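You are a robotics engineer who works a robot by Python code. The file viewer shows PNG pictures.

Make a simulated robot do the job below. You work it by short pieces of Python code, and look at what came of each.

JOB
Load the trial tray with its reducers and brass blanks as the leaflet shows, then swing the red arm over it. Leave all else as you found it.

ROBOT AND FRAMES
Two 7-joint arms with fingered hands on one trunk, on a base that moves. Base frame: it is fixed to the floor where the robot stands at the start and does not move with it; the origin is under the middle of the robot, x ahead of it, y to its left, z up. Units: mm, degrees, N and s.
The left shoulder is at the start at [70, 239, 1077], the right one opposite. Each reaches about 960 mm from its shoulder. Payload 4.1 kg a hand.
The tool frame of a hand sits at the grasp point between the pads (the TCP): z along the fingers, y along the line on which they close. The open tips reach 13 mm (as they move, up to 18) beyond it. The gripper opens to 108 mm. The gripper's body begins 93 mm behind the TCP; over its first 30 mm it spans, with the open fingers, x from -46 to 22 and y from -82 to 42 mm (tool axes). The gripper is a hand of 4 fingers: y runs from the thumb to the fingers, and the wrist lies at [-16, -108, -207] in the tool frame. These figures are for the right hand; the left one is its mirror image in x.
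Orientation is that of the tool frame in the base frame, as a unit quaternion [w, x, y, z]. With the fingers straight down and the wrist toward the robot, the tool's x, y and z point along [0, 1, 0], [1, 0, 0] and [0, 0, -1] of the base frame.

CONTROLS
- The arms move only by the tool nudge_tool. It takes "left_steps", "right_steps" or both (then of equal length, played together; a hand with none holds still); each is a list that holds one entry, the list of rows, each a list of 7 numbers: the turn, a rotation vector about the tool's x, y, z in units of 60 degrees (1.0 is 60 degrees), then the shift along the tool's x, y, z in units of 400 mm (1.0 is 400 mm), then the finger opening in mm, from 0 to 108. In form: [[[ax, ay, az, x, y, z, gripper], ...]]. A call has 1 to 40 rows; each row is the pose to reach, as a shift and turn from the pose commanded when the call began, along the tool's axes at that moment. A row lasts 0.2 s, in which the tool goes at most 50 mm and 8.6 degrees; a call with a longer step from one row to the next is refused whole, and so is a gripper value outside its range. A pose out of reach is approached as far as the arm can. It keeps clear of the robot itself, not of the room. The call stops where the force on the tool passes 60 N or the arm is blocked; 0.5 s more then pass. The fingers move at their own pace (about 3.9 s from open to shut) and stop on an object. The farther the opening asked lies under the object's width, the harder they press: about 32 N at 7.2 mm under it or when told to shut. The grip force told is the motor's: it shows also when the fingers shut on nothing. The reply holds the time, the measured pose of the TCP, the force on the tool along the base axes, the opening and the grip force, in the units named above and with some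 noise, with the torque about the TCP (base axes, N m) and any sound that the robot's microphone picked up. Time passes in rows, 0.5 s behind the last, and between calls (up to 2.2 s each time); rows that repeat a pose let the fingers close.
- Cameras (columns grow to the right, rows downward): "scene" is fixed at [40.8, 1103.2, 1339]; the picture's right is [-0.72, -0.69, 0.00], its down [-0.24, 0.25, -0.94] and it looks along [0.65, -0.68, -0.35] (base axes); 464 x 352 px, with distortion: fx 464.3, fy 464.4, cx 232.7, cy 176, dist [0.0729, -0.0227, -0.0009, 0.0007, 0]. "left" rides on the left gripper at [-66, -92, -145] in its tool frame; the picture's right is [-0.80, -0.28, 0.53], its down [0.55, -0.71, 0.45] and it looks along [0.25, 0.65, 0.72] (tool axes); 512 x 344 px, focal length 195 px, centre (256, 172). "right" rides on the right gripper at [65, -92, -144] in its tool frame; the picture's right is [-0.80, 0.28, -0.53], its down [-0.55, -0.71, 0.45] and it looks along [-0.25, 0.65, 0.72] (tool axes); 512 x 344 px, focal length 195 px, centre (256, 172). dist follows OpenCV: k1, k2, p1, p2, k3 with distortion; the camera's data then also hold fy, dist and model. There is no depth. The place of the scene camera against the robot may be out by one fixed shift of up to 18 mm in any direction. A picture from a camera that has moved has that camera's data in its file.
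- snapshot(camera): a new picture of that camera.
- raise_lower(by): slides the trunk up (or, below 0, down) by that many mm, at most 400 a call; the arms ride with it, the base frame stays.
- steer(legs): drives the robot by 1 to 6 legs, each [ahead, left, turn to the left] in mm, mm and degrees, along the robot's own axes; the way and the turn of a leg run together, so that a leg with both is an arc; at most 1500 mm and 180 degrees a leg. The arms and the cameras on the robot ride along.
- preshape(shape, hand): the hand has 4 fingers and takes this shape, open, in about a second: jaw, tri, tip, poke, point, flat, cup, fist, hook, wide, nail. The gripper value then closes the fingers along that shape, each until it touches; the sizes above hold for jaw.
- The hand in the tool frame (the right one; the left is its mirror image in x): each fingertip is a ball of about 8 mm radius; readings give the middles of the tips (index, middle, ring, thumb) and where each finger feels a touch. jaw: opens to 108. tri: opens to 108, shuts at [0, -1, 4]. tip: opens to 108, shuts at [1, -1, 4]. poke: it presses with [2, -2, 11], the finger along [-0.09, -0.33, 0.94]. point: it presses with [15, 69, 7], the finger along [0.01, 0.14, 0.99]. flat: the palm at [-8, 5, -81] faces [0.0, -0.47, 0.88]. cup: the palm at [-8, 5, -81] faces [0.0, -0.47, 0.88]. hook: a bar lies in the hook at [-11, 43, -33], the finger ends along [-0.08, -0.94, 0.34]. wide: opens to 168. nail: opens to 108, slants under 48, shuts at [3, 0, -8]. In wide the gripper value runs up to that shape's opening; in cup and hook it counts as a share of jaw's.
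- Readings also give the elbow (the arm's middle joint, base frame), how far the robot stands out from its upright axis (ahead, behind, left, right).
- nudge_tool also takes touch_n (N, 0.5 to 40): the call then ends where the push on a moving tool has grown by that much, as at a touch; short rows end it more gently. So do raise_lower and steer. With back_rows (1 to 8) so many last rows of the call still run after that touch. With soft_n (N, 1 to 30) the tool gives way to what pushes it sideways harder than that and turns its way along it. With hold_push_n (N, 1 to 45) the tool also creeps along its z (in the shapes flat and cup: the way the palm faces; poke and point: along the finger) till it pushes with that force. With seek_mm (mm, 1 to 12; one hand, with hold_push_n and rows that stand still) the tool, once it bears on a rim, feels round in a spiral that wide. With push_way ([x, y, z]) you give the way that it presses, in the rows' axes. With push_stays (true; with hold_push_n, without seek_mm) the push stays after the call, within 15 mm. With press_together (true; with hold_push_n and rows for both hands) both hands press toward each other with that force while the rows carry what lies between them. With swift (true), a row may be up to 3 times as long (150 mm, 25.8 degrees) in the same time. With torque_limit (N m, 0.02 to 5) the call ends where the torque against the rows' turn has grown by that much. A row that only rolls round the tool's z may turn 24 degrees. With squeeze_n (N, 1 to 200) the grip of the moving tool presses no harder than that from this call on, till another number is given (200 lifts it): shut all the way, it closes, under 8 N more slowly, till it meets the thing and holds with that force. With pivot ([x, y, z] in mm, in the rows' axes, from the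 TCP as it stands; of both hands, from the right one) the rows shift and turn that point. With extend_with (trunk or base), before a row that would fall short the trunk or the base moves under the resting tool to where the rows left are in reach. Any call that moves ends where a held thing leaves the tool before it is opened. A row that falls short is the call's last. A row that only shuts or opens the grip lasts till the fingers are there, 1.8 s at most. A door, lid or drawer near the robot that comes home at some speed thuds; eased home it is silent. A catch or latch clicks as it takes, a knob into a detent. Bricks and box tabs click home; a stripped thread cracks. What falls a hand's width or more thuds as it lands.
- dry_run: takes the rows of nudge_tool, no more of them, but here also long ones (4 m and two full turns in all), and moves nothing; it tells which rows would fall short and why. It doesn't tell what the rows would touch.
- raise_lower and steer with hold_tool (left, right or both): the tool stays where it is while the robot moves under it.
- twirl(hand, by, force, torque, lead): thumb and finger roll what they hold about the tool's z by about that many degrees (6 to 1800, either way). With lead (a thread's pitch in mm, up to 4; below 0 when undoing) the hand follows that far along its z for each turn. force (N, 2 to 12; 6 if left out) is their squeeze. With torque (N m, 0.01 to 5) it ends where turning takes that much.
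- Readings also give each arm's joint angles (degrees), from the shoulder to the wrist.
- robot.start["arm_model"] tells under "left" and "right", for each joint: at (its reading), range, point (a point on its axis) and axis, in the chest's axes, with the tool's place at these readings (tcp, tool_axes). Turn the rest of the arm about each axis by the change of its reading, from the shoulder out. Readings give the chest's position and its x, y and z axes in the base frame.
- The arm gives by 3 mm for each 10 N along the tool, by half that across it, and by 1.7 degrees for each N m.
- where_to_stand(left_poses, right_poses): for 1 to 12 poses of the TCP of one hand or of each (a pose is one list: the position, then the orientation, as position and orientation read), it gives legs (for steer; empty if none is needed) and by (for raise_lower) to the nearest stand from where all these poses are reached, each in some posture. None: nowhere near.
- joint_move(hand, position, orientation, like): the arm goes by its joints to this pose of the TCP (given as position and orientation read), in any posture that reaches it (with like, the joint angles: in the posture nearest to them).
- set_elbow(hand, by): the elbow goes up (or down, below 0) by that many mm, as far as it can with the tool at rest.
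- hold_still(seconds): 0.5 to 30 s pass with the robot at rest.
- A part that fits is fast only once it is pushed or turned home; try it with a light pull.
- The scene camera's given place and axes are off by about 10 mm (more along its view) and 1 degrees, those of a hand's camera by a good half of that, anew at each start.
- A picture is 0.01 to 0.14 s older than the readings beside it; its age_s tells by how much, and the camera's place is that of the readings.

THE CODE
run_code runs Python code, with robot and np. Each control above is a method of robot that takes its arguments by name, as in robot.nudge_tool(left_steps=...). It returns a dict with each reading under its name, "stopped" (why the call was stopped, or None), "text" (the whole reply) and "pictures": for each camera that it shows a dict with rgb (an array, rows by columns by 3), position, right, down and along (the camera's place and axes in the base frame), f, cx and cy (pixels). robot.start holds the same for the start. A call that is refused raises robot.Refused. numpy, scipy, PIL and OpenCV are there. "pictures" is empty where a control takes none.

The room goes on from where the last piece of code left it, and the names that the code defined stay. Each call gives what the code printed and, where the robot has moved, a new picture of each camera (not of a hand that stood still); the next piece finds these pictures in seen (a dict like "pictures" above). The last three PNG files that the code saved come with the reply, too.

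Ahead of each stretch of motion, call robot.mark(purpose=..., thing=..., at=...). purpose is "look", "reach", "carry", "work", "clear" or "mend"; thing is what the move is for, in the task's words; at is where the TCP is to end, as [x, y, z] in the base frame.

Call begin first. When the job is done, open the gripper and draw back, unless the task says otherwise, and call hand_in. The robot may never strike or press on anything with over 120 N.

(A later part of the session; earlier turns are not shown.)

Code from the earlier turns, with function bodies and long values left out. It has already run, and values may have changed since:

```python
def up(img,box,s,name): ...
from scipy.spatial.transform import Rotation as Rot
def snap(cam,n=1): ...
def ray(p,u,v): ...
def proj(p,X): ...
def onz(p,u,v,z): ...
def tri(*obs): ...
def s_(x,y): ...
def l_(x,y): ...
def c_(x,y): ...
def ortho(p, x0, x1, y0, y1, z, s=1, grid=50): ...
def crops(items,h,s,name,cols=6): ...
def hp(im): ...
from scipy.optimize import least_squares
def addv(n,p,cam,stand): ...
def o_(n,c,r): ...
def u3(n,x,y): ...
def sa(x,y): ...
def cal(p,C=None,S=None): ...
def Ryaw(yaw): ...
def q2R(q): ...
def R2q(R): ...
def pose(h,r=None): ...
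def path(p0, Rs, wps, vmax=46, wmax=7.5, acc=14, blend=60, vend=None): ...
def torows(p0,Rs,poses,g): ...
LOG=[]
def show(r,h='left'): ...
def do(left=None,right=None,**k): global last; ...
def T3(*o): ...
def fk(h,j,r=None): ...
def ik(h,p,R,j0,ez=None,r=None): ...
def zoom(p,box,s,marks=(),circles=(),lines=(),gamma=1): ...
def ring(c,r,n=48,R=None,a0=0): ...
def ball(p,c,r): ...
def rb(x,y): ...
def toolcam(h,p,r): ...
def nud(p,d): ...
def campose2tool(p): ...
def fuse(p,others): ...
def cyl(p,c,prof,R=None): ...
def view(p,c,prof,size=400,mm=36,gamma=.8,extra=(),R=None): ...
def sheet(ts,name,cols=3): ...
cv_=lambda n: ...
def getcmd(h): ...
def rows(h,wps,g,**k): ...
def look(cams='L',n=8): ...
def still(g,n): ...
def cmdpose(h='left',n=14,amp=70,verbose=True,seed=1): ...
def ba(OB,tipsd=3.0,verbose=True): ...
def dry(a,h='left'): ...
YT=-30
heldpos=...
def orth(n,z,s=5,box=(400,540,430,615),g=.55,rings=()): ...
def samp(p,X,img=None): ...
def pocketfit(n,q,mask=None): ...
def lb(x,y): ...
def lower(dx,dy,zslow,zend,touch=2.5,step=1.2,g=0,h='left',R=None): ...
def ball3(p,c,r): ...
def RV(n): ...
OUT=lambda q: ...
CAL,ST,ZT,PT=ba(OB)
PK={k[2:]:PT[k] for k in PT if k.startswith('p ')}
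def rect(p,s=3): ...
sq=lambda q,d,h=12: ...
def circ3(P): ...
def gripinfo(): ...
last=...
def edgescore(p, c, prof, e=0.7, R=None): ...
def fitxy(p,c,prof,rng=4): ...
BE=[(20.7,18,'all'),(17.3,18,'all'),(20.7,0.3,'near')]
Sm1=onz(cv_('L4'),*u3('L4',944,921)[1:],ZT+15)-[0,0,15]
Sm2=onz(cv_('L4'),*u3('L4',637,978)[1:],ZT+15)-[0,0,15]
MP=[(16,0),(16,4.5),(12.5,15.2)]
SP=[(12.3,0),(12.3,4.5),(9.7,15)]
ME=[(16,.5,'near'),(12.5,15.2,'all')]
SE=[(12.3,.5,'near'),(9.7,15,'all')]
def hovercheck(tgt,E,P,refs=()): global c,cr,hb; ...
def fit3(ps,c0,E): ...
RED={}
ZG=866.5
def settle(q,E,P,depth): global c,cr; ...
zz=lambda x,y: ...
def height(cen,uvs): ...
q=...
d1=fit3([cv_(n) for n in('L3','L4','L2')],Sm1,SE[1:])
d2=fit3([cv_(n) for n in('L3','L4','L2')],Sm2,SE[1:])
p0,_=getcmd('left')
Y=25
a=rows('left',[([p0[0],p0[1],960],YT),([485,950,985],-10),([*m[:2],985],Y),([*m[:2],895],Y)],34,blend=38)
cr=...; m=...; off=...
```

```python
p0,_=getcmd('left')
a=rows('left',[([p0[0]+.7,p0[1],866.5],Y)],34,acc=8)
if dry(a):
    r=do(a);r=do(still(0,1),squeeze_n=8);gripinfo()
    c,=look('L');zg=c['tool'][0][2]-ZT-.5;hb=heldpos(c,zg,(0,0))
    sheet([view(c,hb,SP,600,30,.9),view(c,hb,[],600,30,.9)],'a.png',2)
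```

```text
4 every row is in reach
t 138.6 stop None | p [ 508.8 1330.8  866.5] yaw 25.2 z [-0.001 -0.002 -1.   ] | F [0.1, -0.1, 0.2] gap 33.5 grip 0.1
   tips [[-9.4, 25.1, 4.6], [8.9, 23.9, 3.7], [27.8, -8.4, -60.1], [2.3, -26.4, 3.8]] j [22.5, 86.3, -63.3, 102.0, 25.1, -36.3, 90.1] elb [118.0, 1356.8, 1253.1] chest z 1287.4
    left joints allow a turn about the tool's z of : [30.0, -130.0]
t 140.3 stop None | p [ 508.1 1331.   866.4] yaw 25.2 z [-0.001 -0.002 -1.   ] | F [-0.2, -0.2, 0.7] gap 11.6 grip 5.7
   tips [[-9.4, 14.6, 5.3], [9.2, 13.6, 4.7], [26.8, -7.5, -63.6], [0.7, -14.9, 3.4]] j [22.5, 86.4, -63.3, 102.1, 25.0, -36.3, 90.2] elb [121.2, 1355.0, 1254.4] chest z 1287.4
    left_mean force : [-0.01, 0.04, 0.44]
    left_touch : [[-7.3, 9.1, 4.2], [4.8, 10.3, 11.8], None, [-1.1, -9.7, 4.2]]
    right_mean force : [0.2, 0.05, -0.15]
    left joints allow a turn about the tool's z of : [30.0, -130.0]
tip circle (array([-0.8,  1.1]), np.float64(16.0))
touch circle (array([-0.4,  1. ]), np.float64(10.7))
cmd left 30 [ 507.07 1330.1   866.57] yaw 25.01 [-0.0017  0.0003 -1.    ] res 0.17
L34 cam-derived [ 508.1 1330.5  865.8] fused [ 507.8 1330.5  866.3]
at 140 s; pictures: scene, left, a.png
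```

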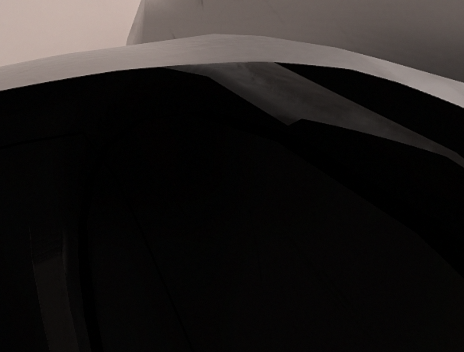

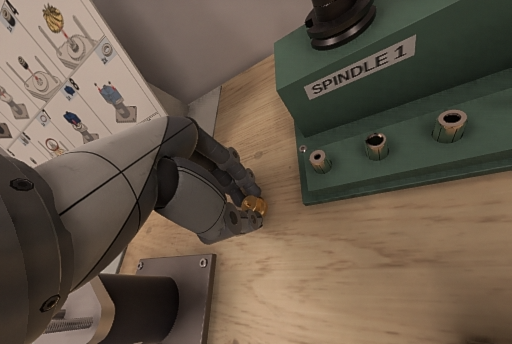

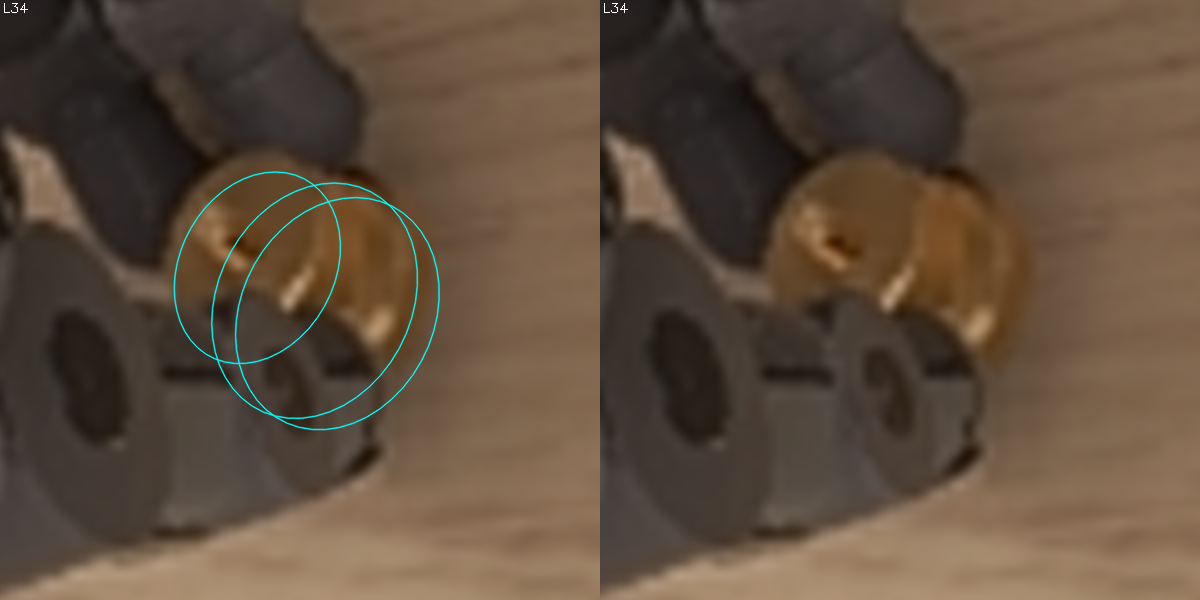

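```python
q=RED['far right'];robot.mark(purpose="carry",thing="small brass blank",at=[float(q[0]),float(q[1]),896])
tg=q[:2]+[-1.5,.5];p0,_=getcmd('left')
a=rows('left',[([*p0[:2],990],Y),([490,950,985],-10),([*tg,955],YT),([*tg,905],YT)],0,blend=35,acc=12)
if dry(a):
    r=do(a);hovercheck(q,SE,SP,('far right',))
    for p in(c,cr): print(fitxy(p,RED['near right'],BE[:1]).round(2),fitxy(p,RED['far right'],[(20.7,18,'near'),(13.7,18,'near')],2).round(2))
```

```text
26 every row is in reach
t 146.8 stop None | p [501.9 470.  903.8] yaw -29.7 z [ 0.003 -0.001 -1.   ] | F [0.2, -0.9, -0.3] gap 11.6 grip 8.0
   tips [[-10.1, 14.2, 3.9], [9.7, 12.1, 4.0], [26.7, -3.8, -70.1], [0.7, -14.9, 3.4]] j [66.6, -0.5, -83.3, 83.8, 27.2, -71.6, 76.3] elb [381.0, 879.2, 1126.2] chest z 1286.8
    left_touch : [[-7.4, 8.8, 4.4], [5.4, 8.7, 6.5], None, [-1.1, -8.3, 3.3]]
    left joints allow a turn about the tool's z of : [100.0, -40.0]
tip circle (array([-1.5,  0.8]), np.float64(15.9))
touch circle (array([-1.1,  1.4]), np.float64(9.7))
cmd left 29 [502.04 469.55 905.22] yaw -30.01 [ 0.0001  0.0001 -1.    ] res 0.21
L35 cam-derived [503.1 469.5 904.4] fused [502.3 469.7 904.5]
cmd right 15 [ 299.81  268.2  1109.62] yaw -0.18 [ 0.0012 -0.0025 -1.    ] res 0.19
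R35 cam-derived [ 300.1  267.9 1109.5] fused [ 300.2  267.8 1109.5]
held [502.4 469.7 889.2] target [504.  468.9 865.4]
L35 part [ 3.38 -1.5 ] slope [0.8  0.07] refs [('far right', array([-0.17, -0.59]))]
R35 part [ 1.95 -0.4 ] slope [0.84 0.39] refs [('far right', array([-1.71, -0.76]))]
[0.18 0.03] [-0.21 -0.16]
[0.29 0.09] [-1.2  -0.31]
at 147 s; pictures: scene, left, a.png
```

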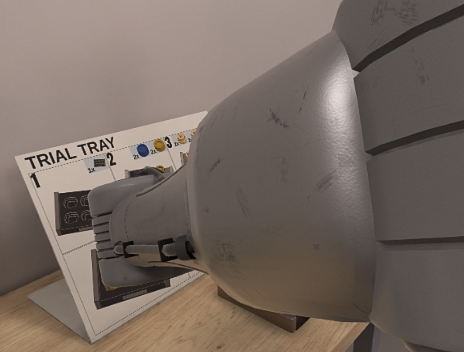

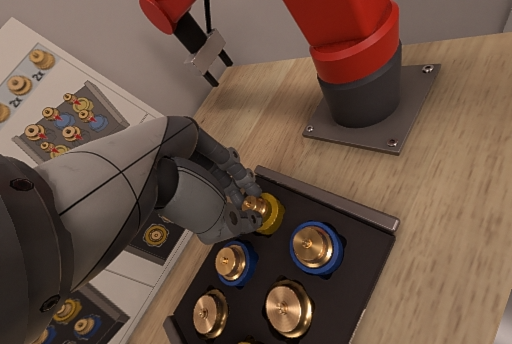

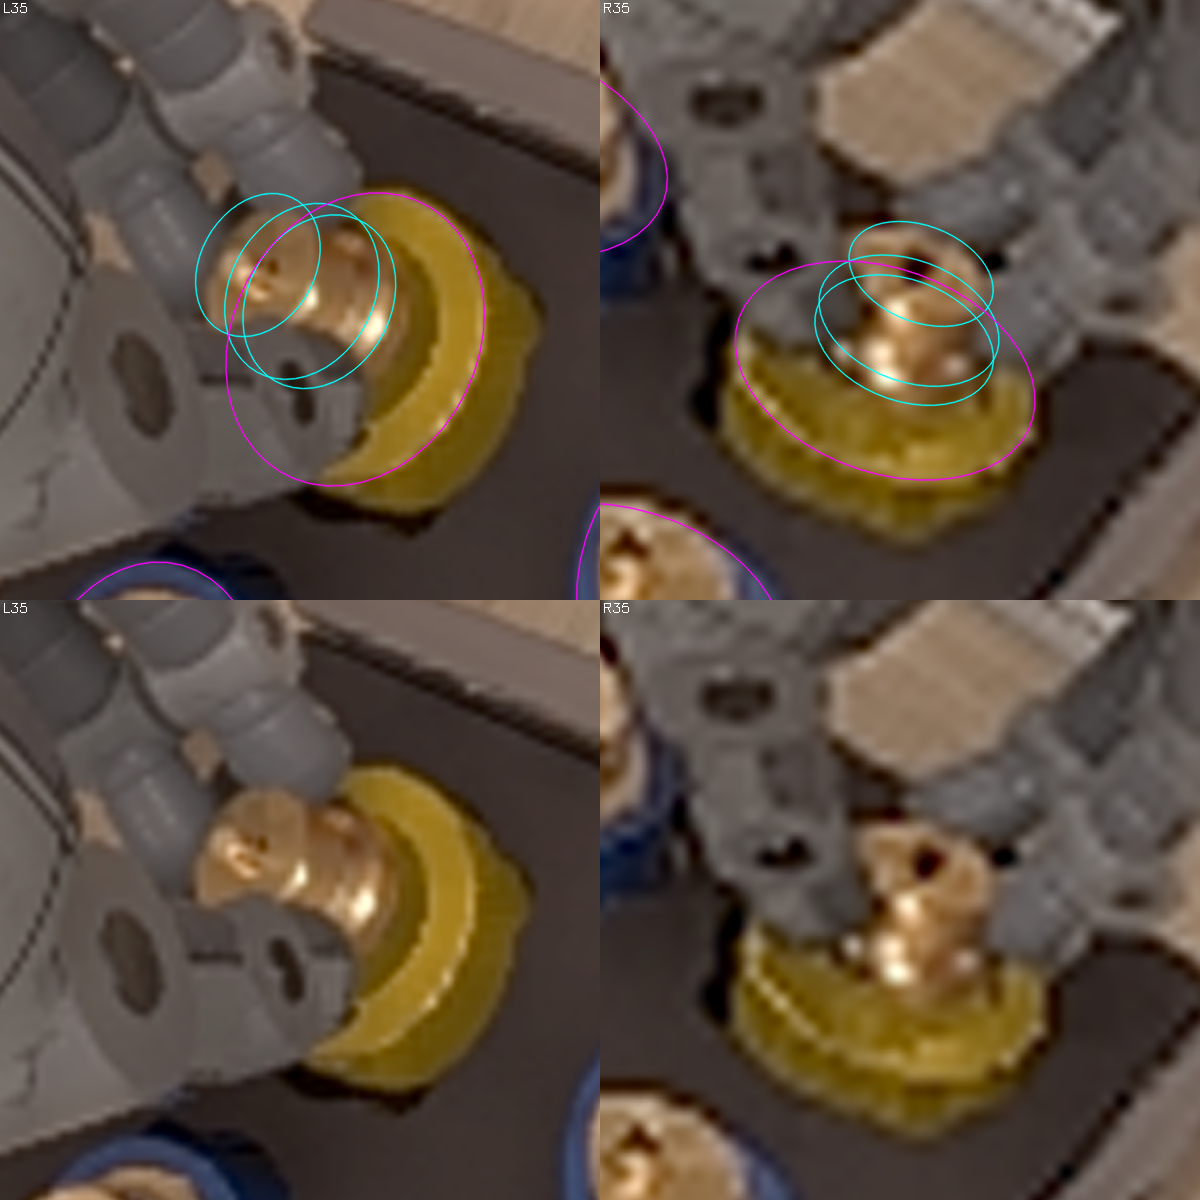

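```python
sheet([view(p,[*q[:2],hb[2]],P,700,27,.8,extra=[ring(q+[0,0,18],20.7),ring(q+[0,0,18],13.7)] if P else []) for P in([SP[0],SP[2]],[]) for p in(c,cr)],'a.png',2)
```

```text
at 147 s; pictures: a.png
```

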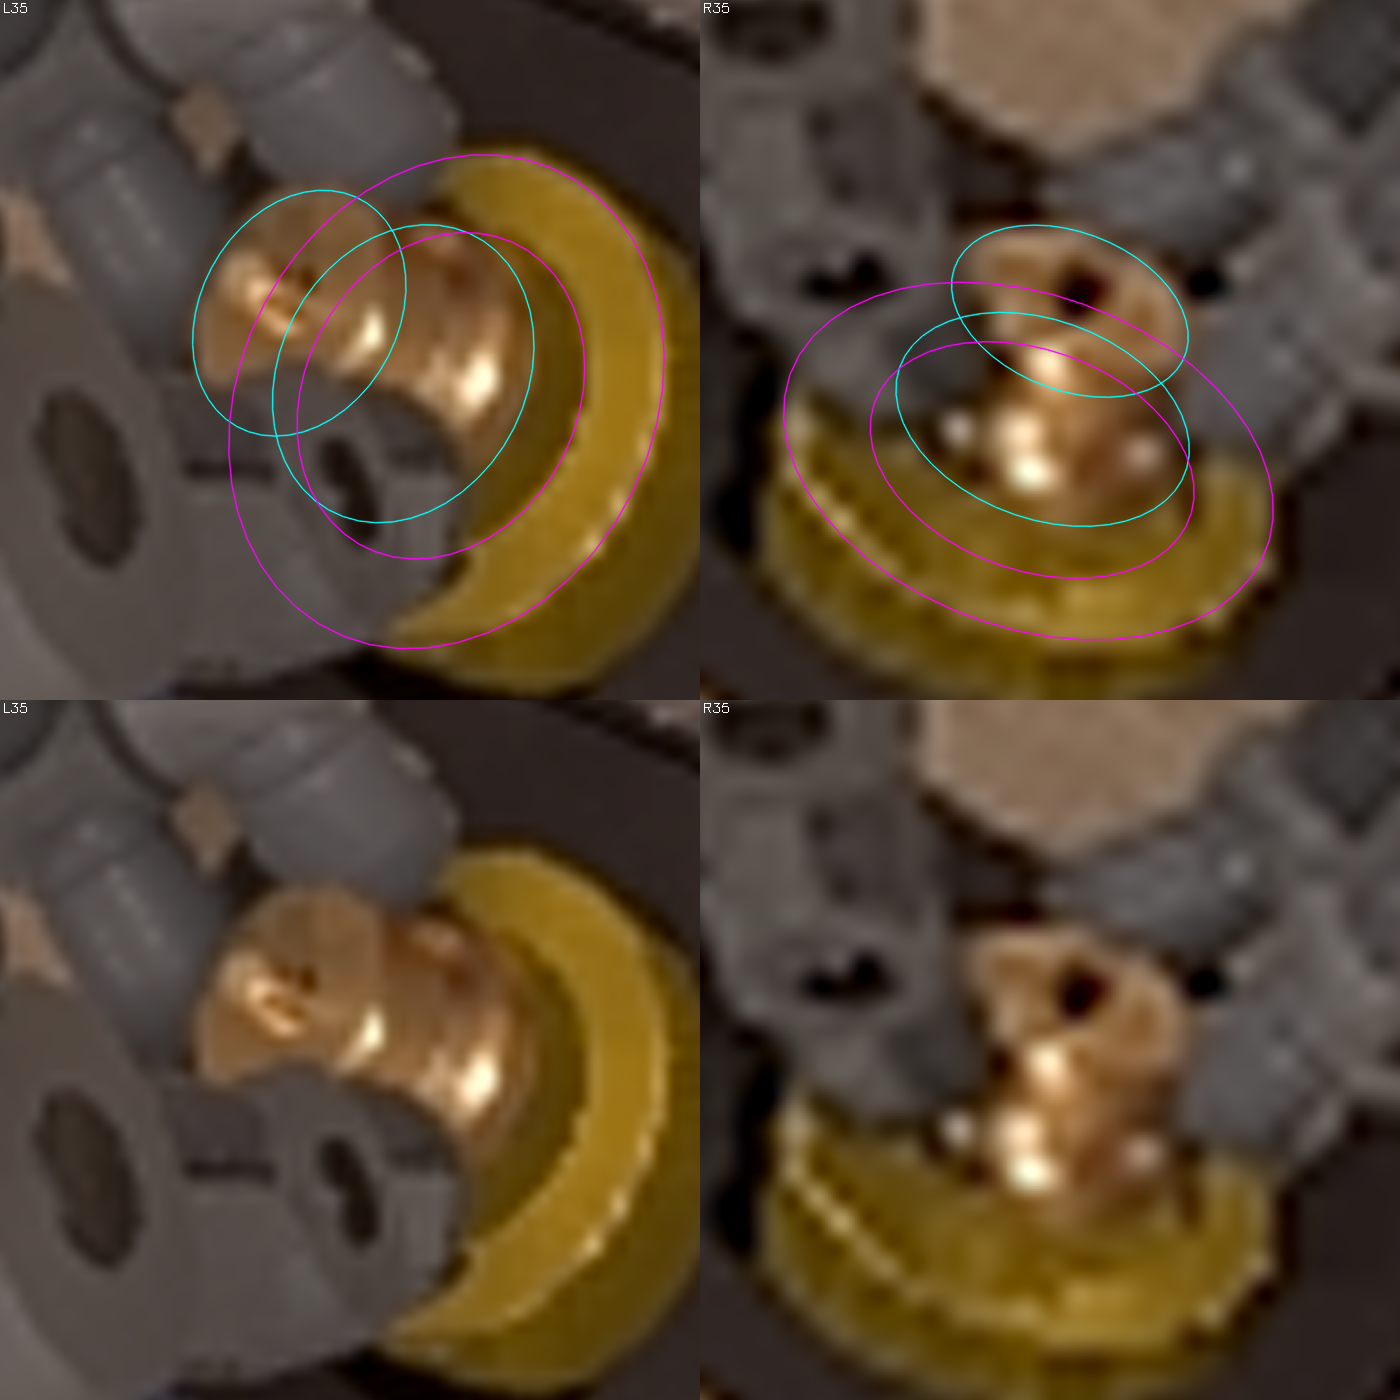

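```python
r=lower(-.7,.4,900.6,895.8)
if getcmd('left')[0][2]<897:
    robot.mark(purpose="clear",thing="small brass blank",at=[501,470,955])
    r=do(still(30,1))
settle(q,SE,SP,4.5)
```

```text
t 148.5 stop None | p [502.  470.8 896.3] yaw -29.7 z [ 0.003 -0.001 -1.   ] | F [0.1, 0.6, -0.1] gap 12.2 grip 7.8
   tips [[-9.6, 13.6, 4.1], [9.7, 12.1, 4.0], [26.7, -3.8, -70.1], [0.7, -14.9, 3.4]] j [65.9, -0.7, -83.8, 83.1, 26.6, -71.1, 76.4] elb [375.5, 882.7, 1121.9] chest z 1286.8
    left_touch : [[-7.6, 9.0, 4.4], [5.6, 7.6, 5.8], None, [-1.5, -8.1, 2.6]]
    left joints allow a turn about the tool's z of : [100.0, -40.0]
cmd left 29 [501.18 469.91 895.74] yaw -30.01 [ 0.0007 -0.0011 -1.    ] res 0.21
t 149.9 stop None | p [502.  470.8 896.3] yaw -29.7 z [ 0.003 -0.001 -1.   ] | F [0.2, -0.1, -0.3] gap 30.9 grip 0.0
   tips [[-8.7, 21.9, 3.8], [9.6, 22.7, 4.3], [26.6, -8.2, -61.0], [0.6, -23.3, 3.3]] j [65.9, -0.7, -83.8, 83.1, 26.6, -71.1, 76.4] elb [375.5, 882.7, 1121.9] chest z 1286.8
    left_mean force : [-0.19, 0.15, 0.2]
    right_mean force : [0.1, -0.08, 0.17]
    left joints allow a turn about the tool's z of : [100.0, -40.0]
cmd left 29 [501.63 470.08 895.48] yaw -30.04 [ 0.0009 -0.0012 -1.    ] res 0.21
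L36 cam-derived [501.1 470.  895.3] fused [501.6 470.3 895.7]
cmd right 15 [ 299.81  268.2  1109.62] yaw -0.18 [ 0.0012 -0.0025 -1.    ] res 0.19
R36 cam-derived [ 300.1  267.8 1109.5] fused [ 300.2  267.7 1109.5]
seat offset [ 6.8   2.08 -5.69]
at 150 s; pictures: scene, left, a.png
```

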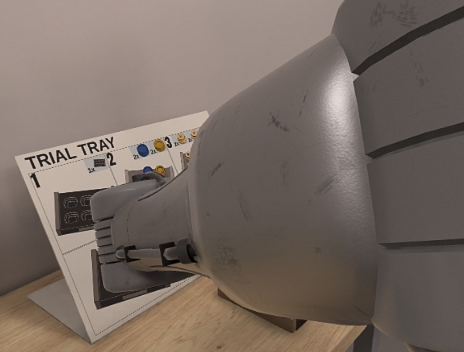

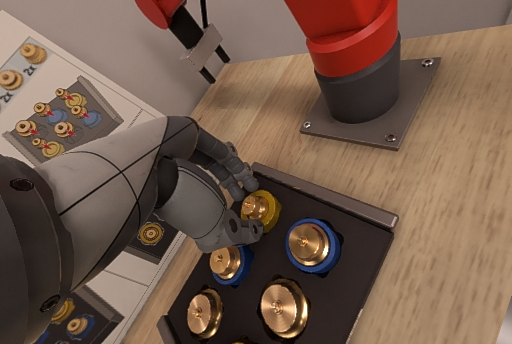

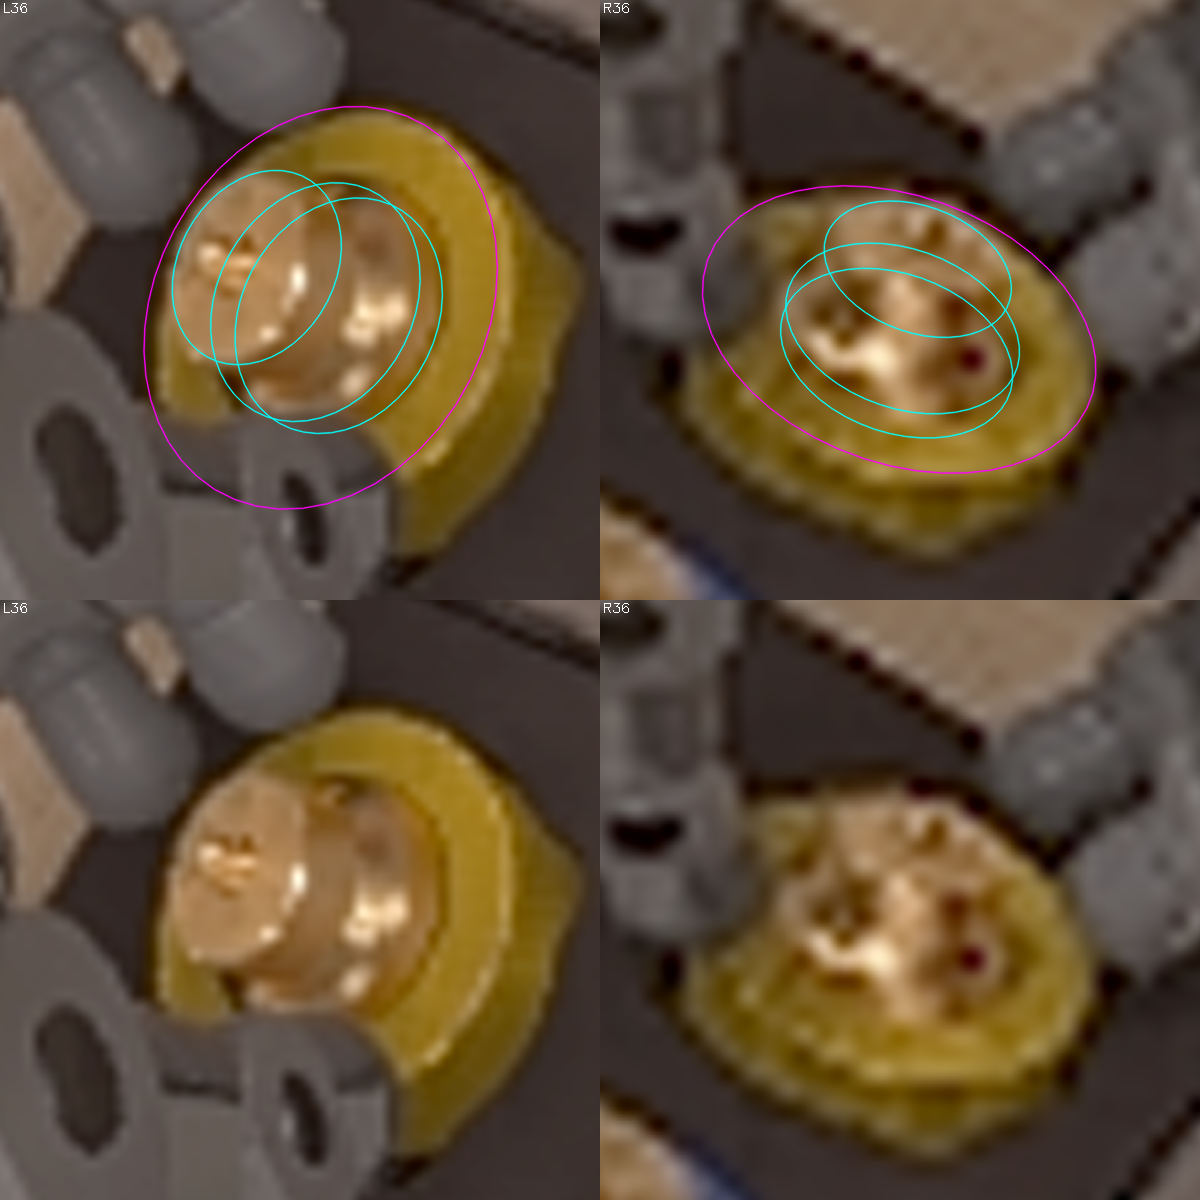

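```python
c,cr=look('LR',24)
b=q+[0,0,13.5]
c34=cv_('L34');c35=cv_('L35')
sheet([view(c34,heldpos(c34,15.3,(0,1.5)),[],520,22,.7),view(c35,heldpos(c35,15.3,(0,1.5)),[],520,22,.9),view(c,b,[],520,22,.9),view(cv_('R33'),b,[],520,22,.9),view(cv_('R35'),b+[0,0,10],[],520,22,.9),view(cr,b,[],520,22,.9)],'a.png',3)
def tiltR(ax,ay): return Rot.from_rotvec(np.radians([ax,ay,0]))
sheet([view(p,b+o,SP,520,22,.9,R=tiltR(0,t),extra=[ring(q+[-1.2,0,18],20.7),ring(q+[-1.2,0,18],13.7)]) for p in(c,cr) for t,o in((0,[0,0,0]),(6,[-1,0,1.2]),(11,[-2,0,2.3]))],'b.png',3)
```

```text
L37 cam-derived [501.1 470.  895.3] fused [501.6 470.3 895.7]
R37 cam-derived [ 300.1  267.8 1109.5] fused [ 300.2  267.7 1109.5]
at 150 s; pictures: a.png, b.png
```

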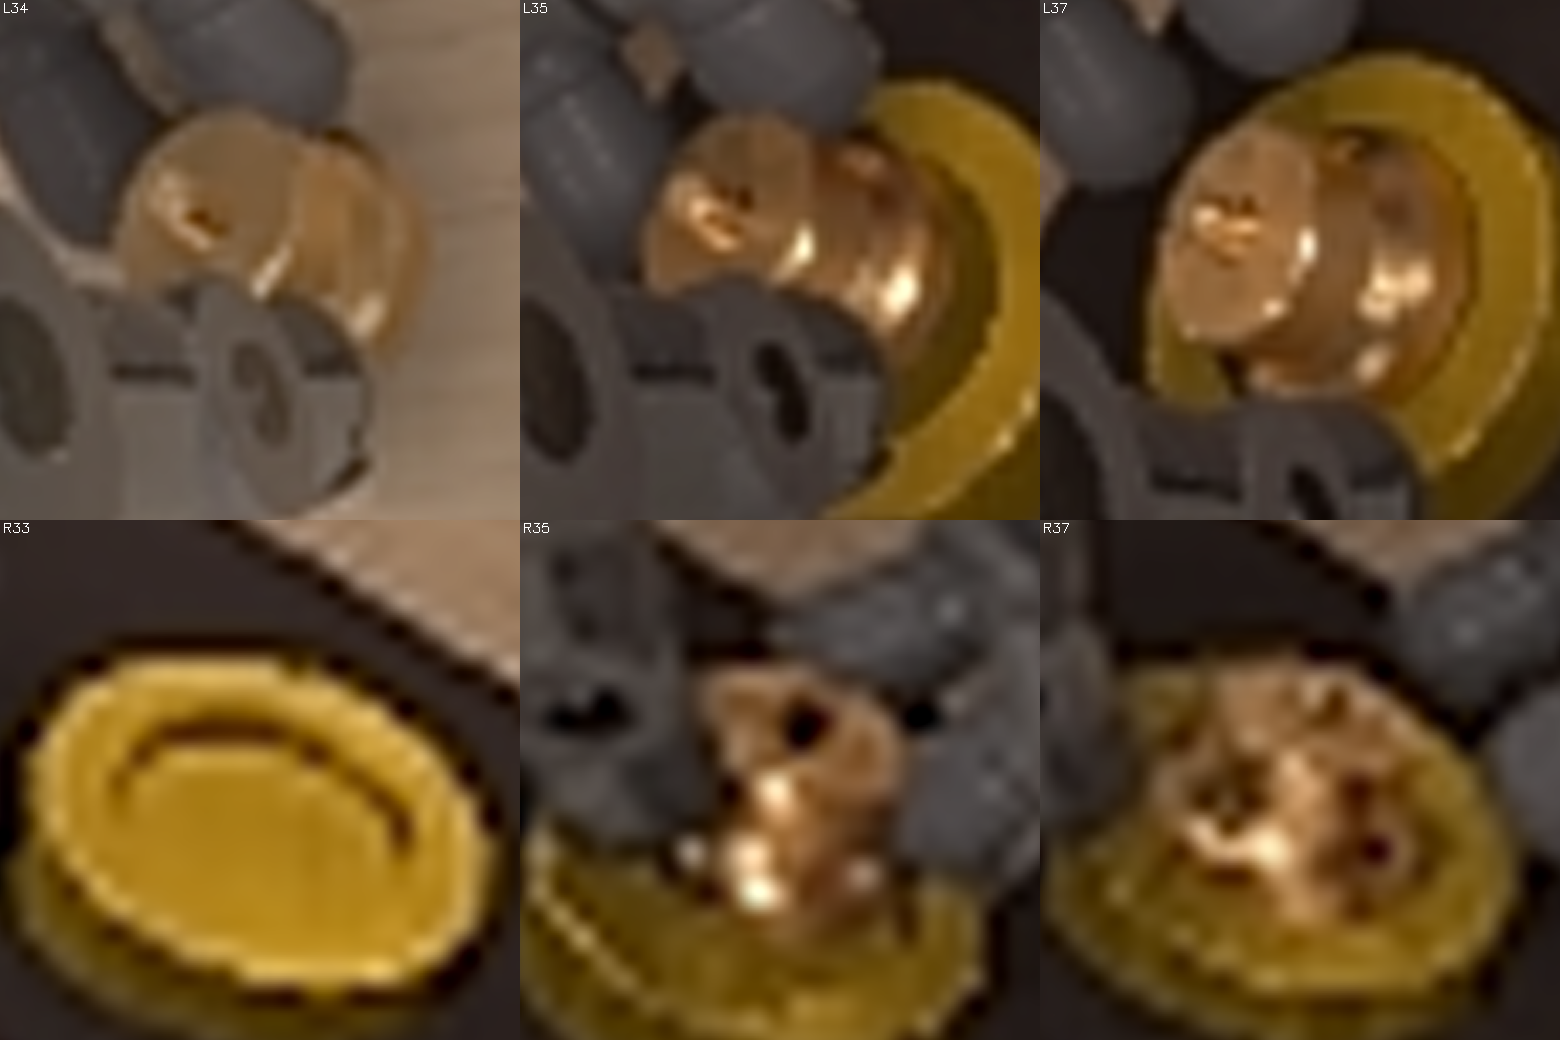

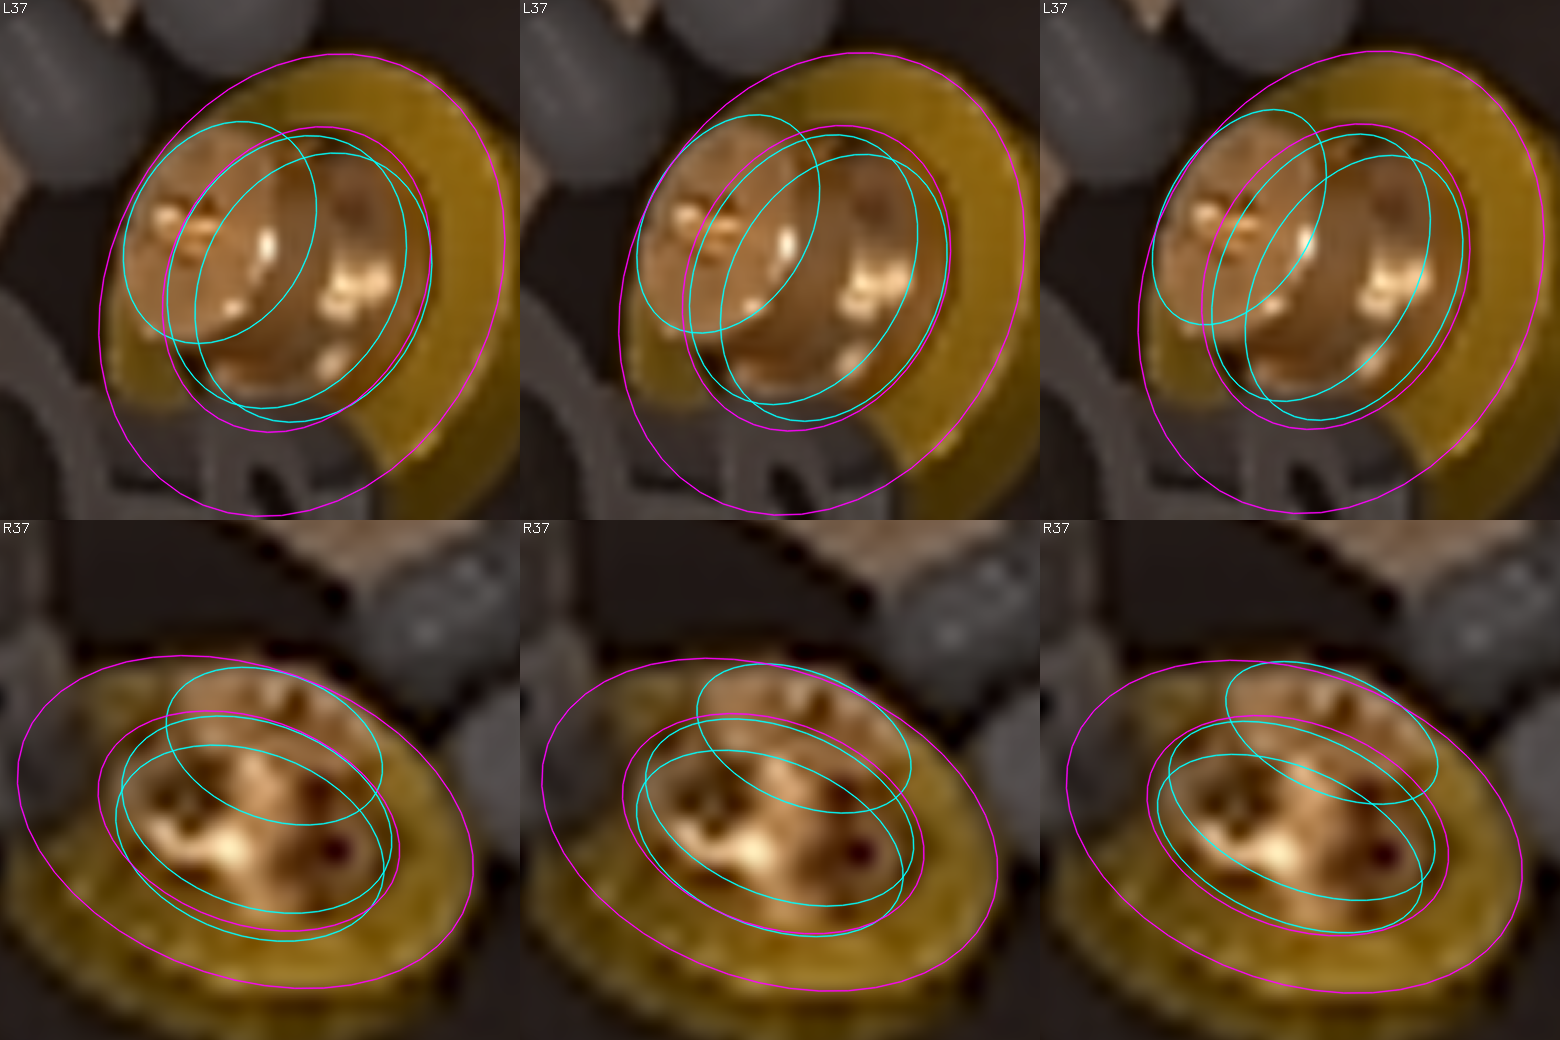

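```python
for n in('L35','L37','R33','R35','R37'):
    p=cv_(n);print(n,'blue',fitxy(p,RED['near right'],BE[:1]).round(2),'yellow',fitxy(p,RED['far right'],[(20.7,18,'all'),(13.7,18,'near')],2).round(2))
def aff(p,c,size,mm):
    c=np.array(c,float);uv=proj(p,np.vstack([ring(c+[0,0,10],mm),c+[0,0,mm],c-[0,0,mm/2]]));m=(uv.min(0)+uv.max(0))/2;h=int(np.ceil((uv.max(0)-uv.min(0)).max()/2));s=size/(2*h)
    return lambda xy:(np.array(xy,float)-size/2)/s+m
A=aff(c,b,520,22)
top=A([(215,123),(255,137),(274,185),(272,250),(240,315),(185,343),(140,325),(124,262),(140,185),(175,143)])
fl=A([(428,270),(420,200),(405,335),(350,395),(375,160)])
def fitt(x):
    R=tiltR(x[2],x[3]);t=np.radians(np.hypot(x[2],x[3]));cc=np.array([q[0]+x[0],q[1]+x[1],b[2]+12*np.sin(t)]);r=[]
    for pts_,(rr,z) in((top,(9.2,15.3)),(fl,(12.2,1))):
        L=proj(c,ring(cc+R.apply([0,0,z]),rr,720,R));r+=[np.linalg.norm(L-u,axis=1).min() for u in pts_]
    return np.array(r)
s=least_squares(fitt,[-2,0,-4,9],diff_step=.05);print(s.x.round(1),s.fun.round(2))
x=s.x;cc=np.array([q[0]+x[0],q[1]+x[1],b[2]+12*np.sin(np.radians(np.hypot(x[2],x[3])))])
sheet([view(p,cc,[(12.2,0),(12.2,4.5),(9.2,15.3)],700,26,.9,R=tiltR(x[2],x[3]),extra=[ring(q+[-1.2,0,18],20.7),ring(q+[-1.2,0,18],13.7)]) for p in(c,cr)],'a.png',2)
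```

```text
L35 blue [0.18 0.03] yellow [-0.17 -0.22]
L37 blue [0.06 0.37] yellow [-2.16 -0.43]
R33 blue [ 0.6  -0.68] yellow [-0.61 -1.04]
R35 blue [0.29 0.09] yellow [-1.42 -0.37]
R37 blue [0.35 0.19] yellow [-1.01 -0.35]
[-2.6 -1.  -7.3  8.1] [0.38 0.06 0.42 0.12 0.25 0.03 0.07 0.13 0.33 0.29 0.6  0.44 0.27 0.23 0.68]
at 150 s; pictures: a.png
```

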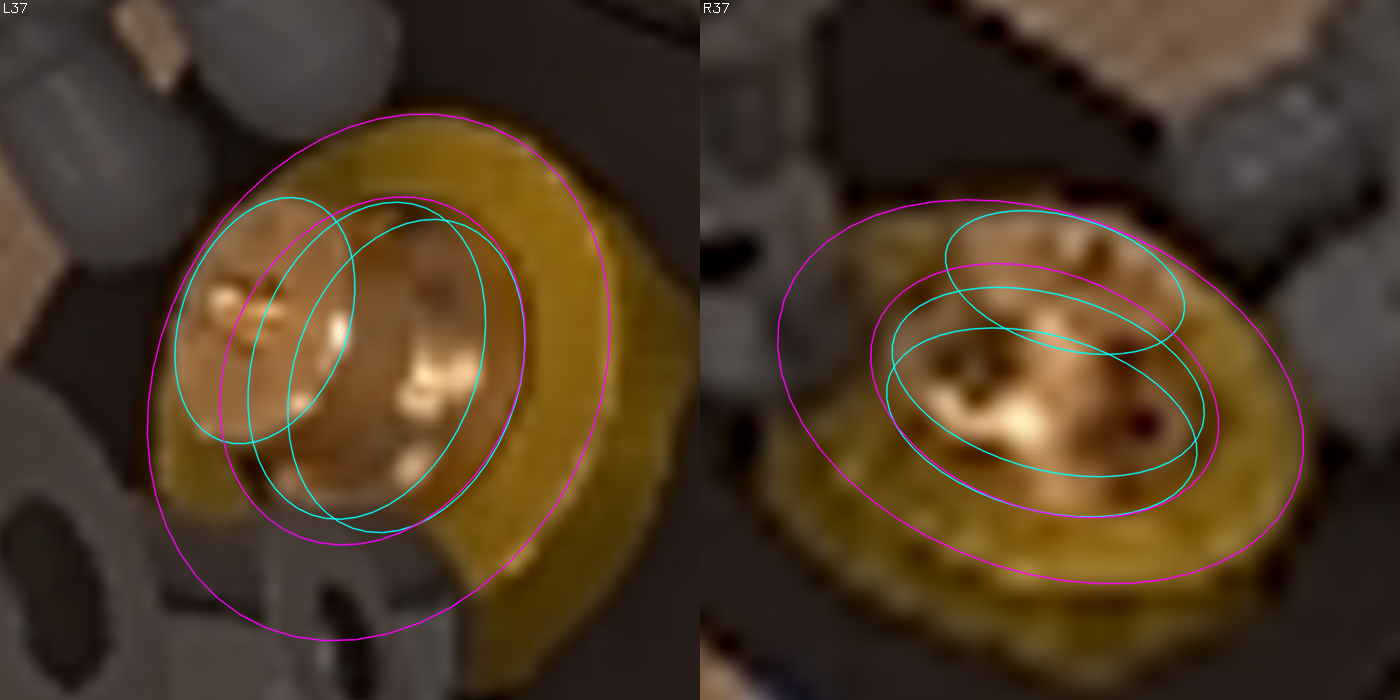

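```python
robot.mark(purpose="mend",thing="small brass blank",at=[502.6,472.2,896])
p0,Rs=getcmd('left')
a=torows(p0,Rs,[(p0+np.array([1.0,1.9,.6])*f,Rs) for f in(.5,1,1)],0)
r=do(a,squeeze_n=3)
if last['left_finger_gap']>14: r=do(still(0,1),squeeze_n=3)
gripinfo()
c,cr=look('LR',12)
sheet([view(p,b,[],700,26,.9) for p in(c,cr)],'a.png',2)
print(fitxy(c,RED['near right'],BE[:1]).round(2),'yellow',fitxy(c,RED['far right'],[(20.7,18,'all'),(13.7,18,'near')],2).round(2))
```

```text
t 151.0 stop None | p [502.5 472.3 896.9] yaw -29.7 z [ 0.003 -0.001 -1.   ] | F [0.9, -0.5, 0.8] gap 11.6 grip 3.6
   tips [[-9.8, 12.2, 5.5], [10.0, 10.5, 5.2], [27.1, -8.0, -60.2], [-0.2, -16.2, 3.4]] j [65.9, -0.4, -83.7, 83.4, 26.5, -71.1, 76.3] elb [377.5, 880.4, 1118.5] chest z 1286.8
    left_touch : [[-7.4, 8.2, 4.9], [6.2, 5.4, 3.6], None, [0.6, -9.9, 4.4]]
    left joints allow a turn about the tool's z of : [100.0, -40.0]
tip circle (array([-0.9, -0.6]), np.float64(15.6))
touch circle (array([-2.1, -0.3]), np.float64(10.0))
cmd left 29 [502.57 471.67 896.17] yaw -29.98 [ 0.001   0.0005 -1.    ] res 0.18
L38 cam-derived [502.5 471.1 895.1] fused [502.5 471.7 896.1]
cmd right 15 [ 299.81  268.2  1109.62] yaw -0.18 [ 0.0012 -0.0025 -1.    ] res 0.19
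R38 cam-derived [ 300.1  267.8 1109.4] fused [ 300.2  267.7 1109.4]
[0.34 0.09] yellow [-3.    0.39]
at 151 s; pictures: scene, left, a.png
```

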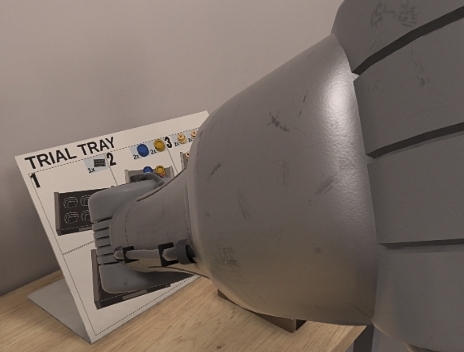

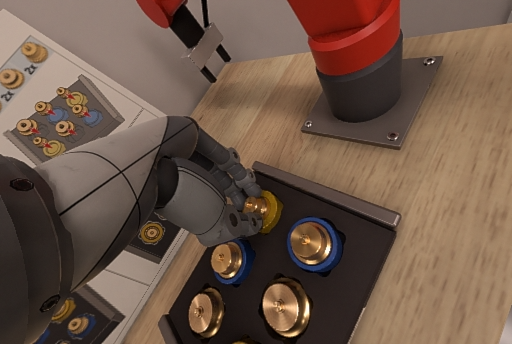

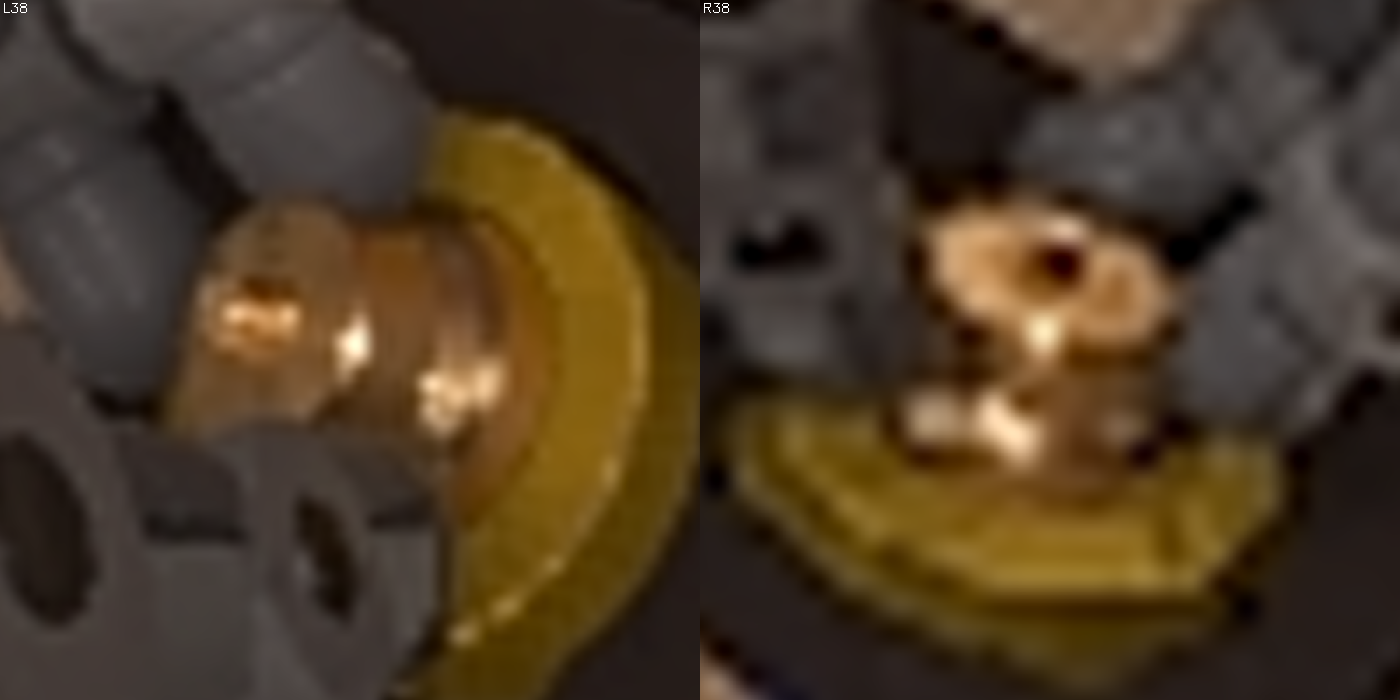

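```python
pk=PK['far right']
sheet([view(cv_(n),q+[0,0,4],[],400,36,.6,extra=[ring(q+[0,0,18],20.7),OUT(pk)]) for n in('L8','L35','L37','L38','R33','R35','R37','R38')]+[view(cv_(n),q+[0,0,4],[],400,36,.6) for n in('L8','L35','L37','L38','R33','R35','R37','R38')],'a.png',4)
print(last['left_moment'],[ (x['left_moment'],x['left_contact_force']) for x in LOG[-4:]])
```

```text
[0.02, -0.04, 0.02] [([-0.02, 0.02, -0.03], [0.2, -0.9, -0.3]), ([0.03, 0.02, 0.01], [0.1, 0.6, -0.1]), ([0.03, -0.01, -0.02], [0.2, -0.1, -0.3]), ([0.02, -0.04, 0.02], [0.9, -0.5, 0.8])]
at 151 s; pictures: a.png
```

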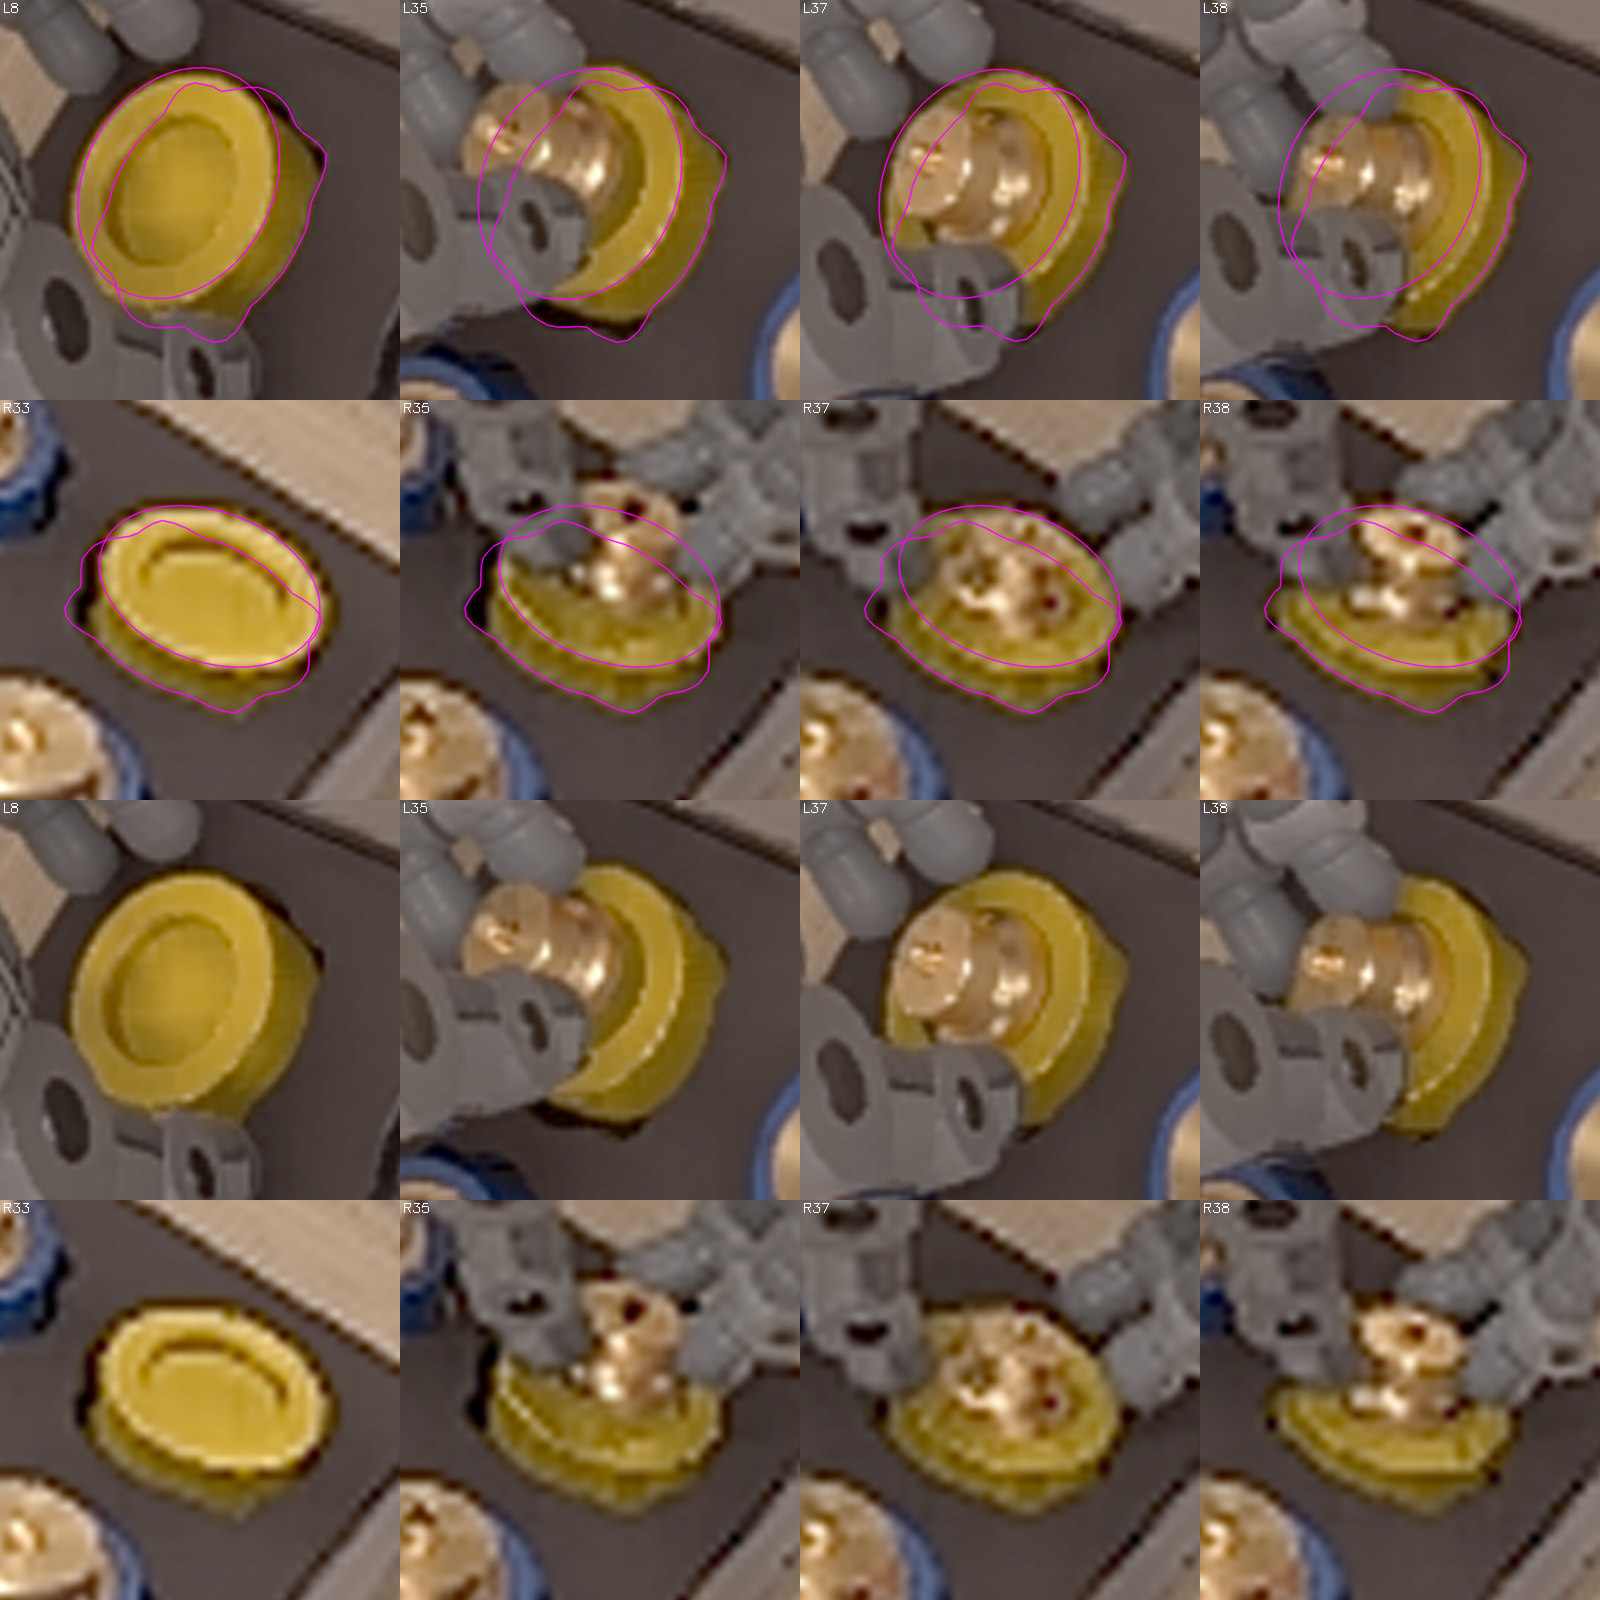

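```python
p0,Rs=getcmd('left')
a=torows(p0,Rs,[(p0+np.array(d),Rs) for d in([.3,.2,.9],[1.3,1.0,1.0],[2.3,1.7,1.0])],0)
r=do(a);gripinfo()
c,cr=look('LR',12)
sheet([view(p,b,[],700,30,.8,extra=[OUT(pk)]) for p in(c,cr)],'a.png',2)
print(fitxy(c,RED['near right'],BE[:1]).round(2),'yellow',fitxy(c,RED['far right'],[(20.7,18,'all'),(13.7,18,'near')],3).round(2))
```

```text
t 151.9 stop None | p [504.5 474.3 897.3] yaw -29.7 z [ 0.003 -0.001 -1.   ] | F [0.7, 0.1, 0.0] gap 12.8 grip 3.0
   tips [[-10.1, 14.0, 4.1], [10.2, 10.6, 4.5], [26.7, -7.0, -65.5], [0.4, -16.1, 3.2]] j [65.9, -0.1, -83.6, 83.4, 26.7, -70.9, 76.1] elb [377.7, 882.6, 1120.6] chest z 1286.8
    left_touch : [[-7.1, 7.4, 3.5], [4.8, 6.1, 3.5], None, [-0.5, -8.8, 2.9]]
    left joints allow a turn about the tool's z of : [100.0, -40.0]
tip circle (array([-2. , -0.1]), np.float64(16.2))
touch circle (array([-1.9,  0.1]), np.float64(9.0))
cmd left 29 [504.79 473.36 897.27] yaw -30.04 [ 0.0008  0.0006 -1.    ] res 0.18
L39 cam-derived [504.2 473.2 896.4] fused [504.5 473.6 897. ]
cmd right 15 [ 299.81  268.2  1109.62] yaw -0.18 [ 0.0012 -0.0025 -1.    ] res 0.19
R39 cam-derived [ 300.1  267.8 1109.5] fused [ 300.2  267.7 1109.5]
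[-0.19 -0.31] yellow [-1.46  1.12]
at 152 s; pictures: scene, a.png
```

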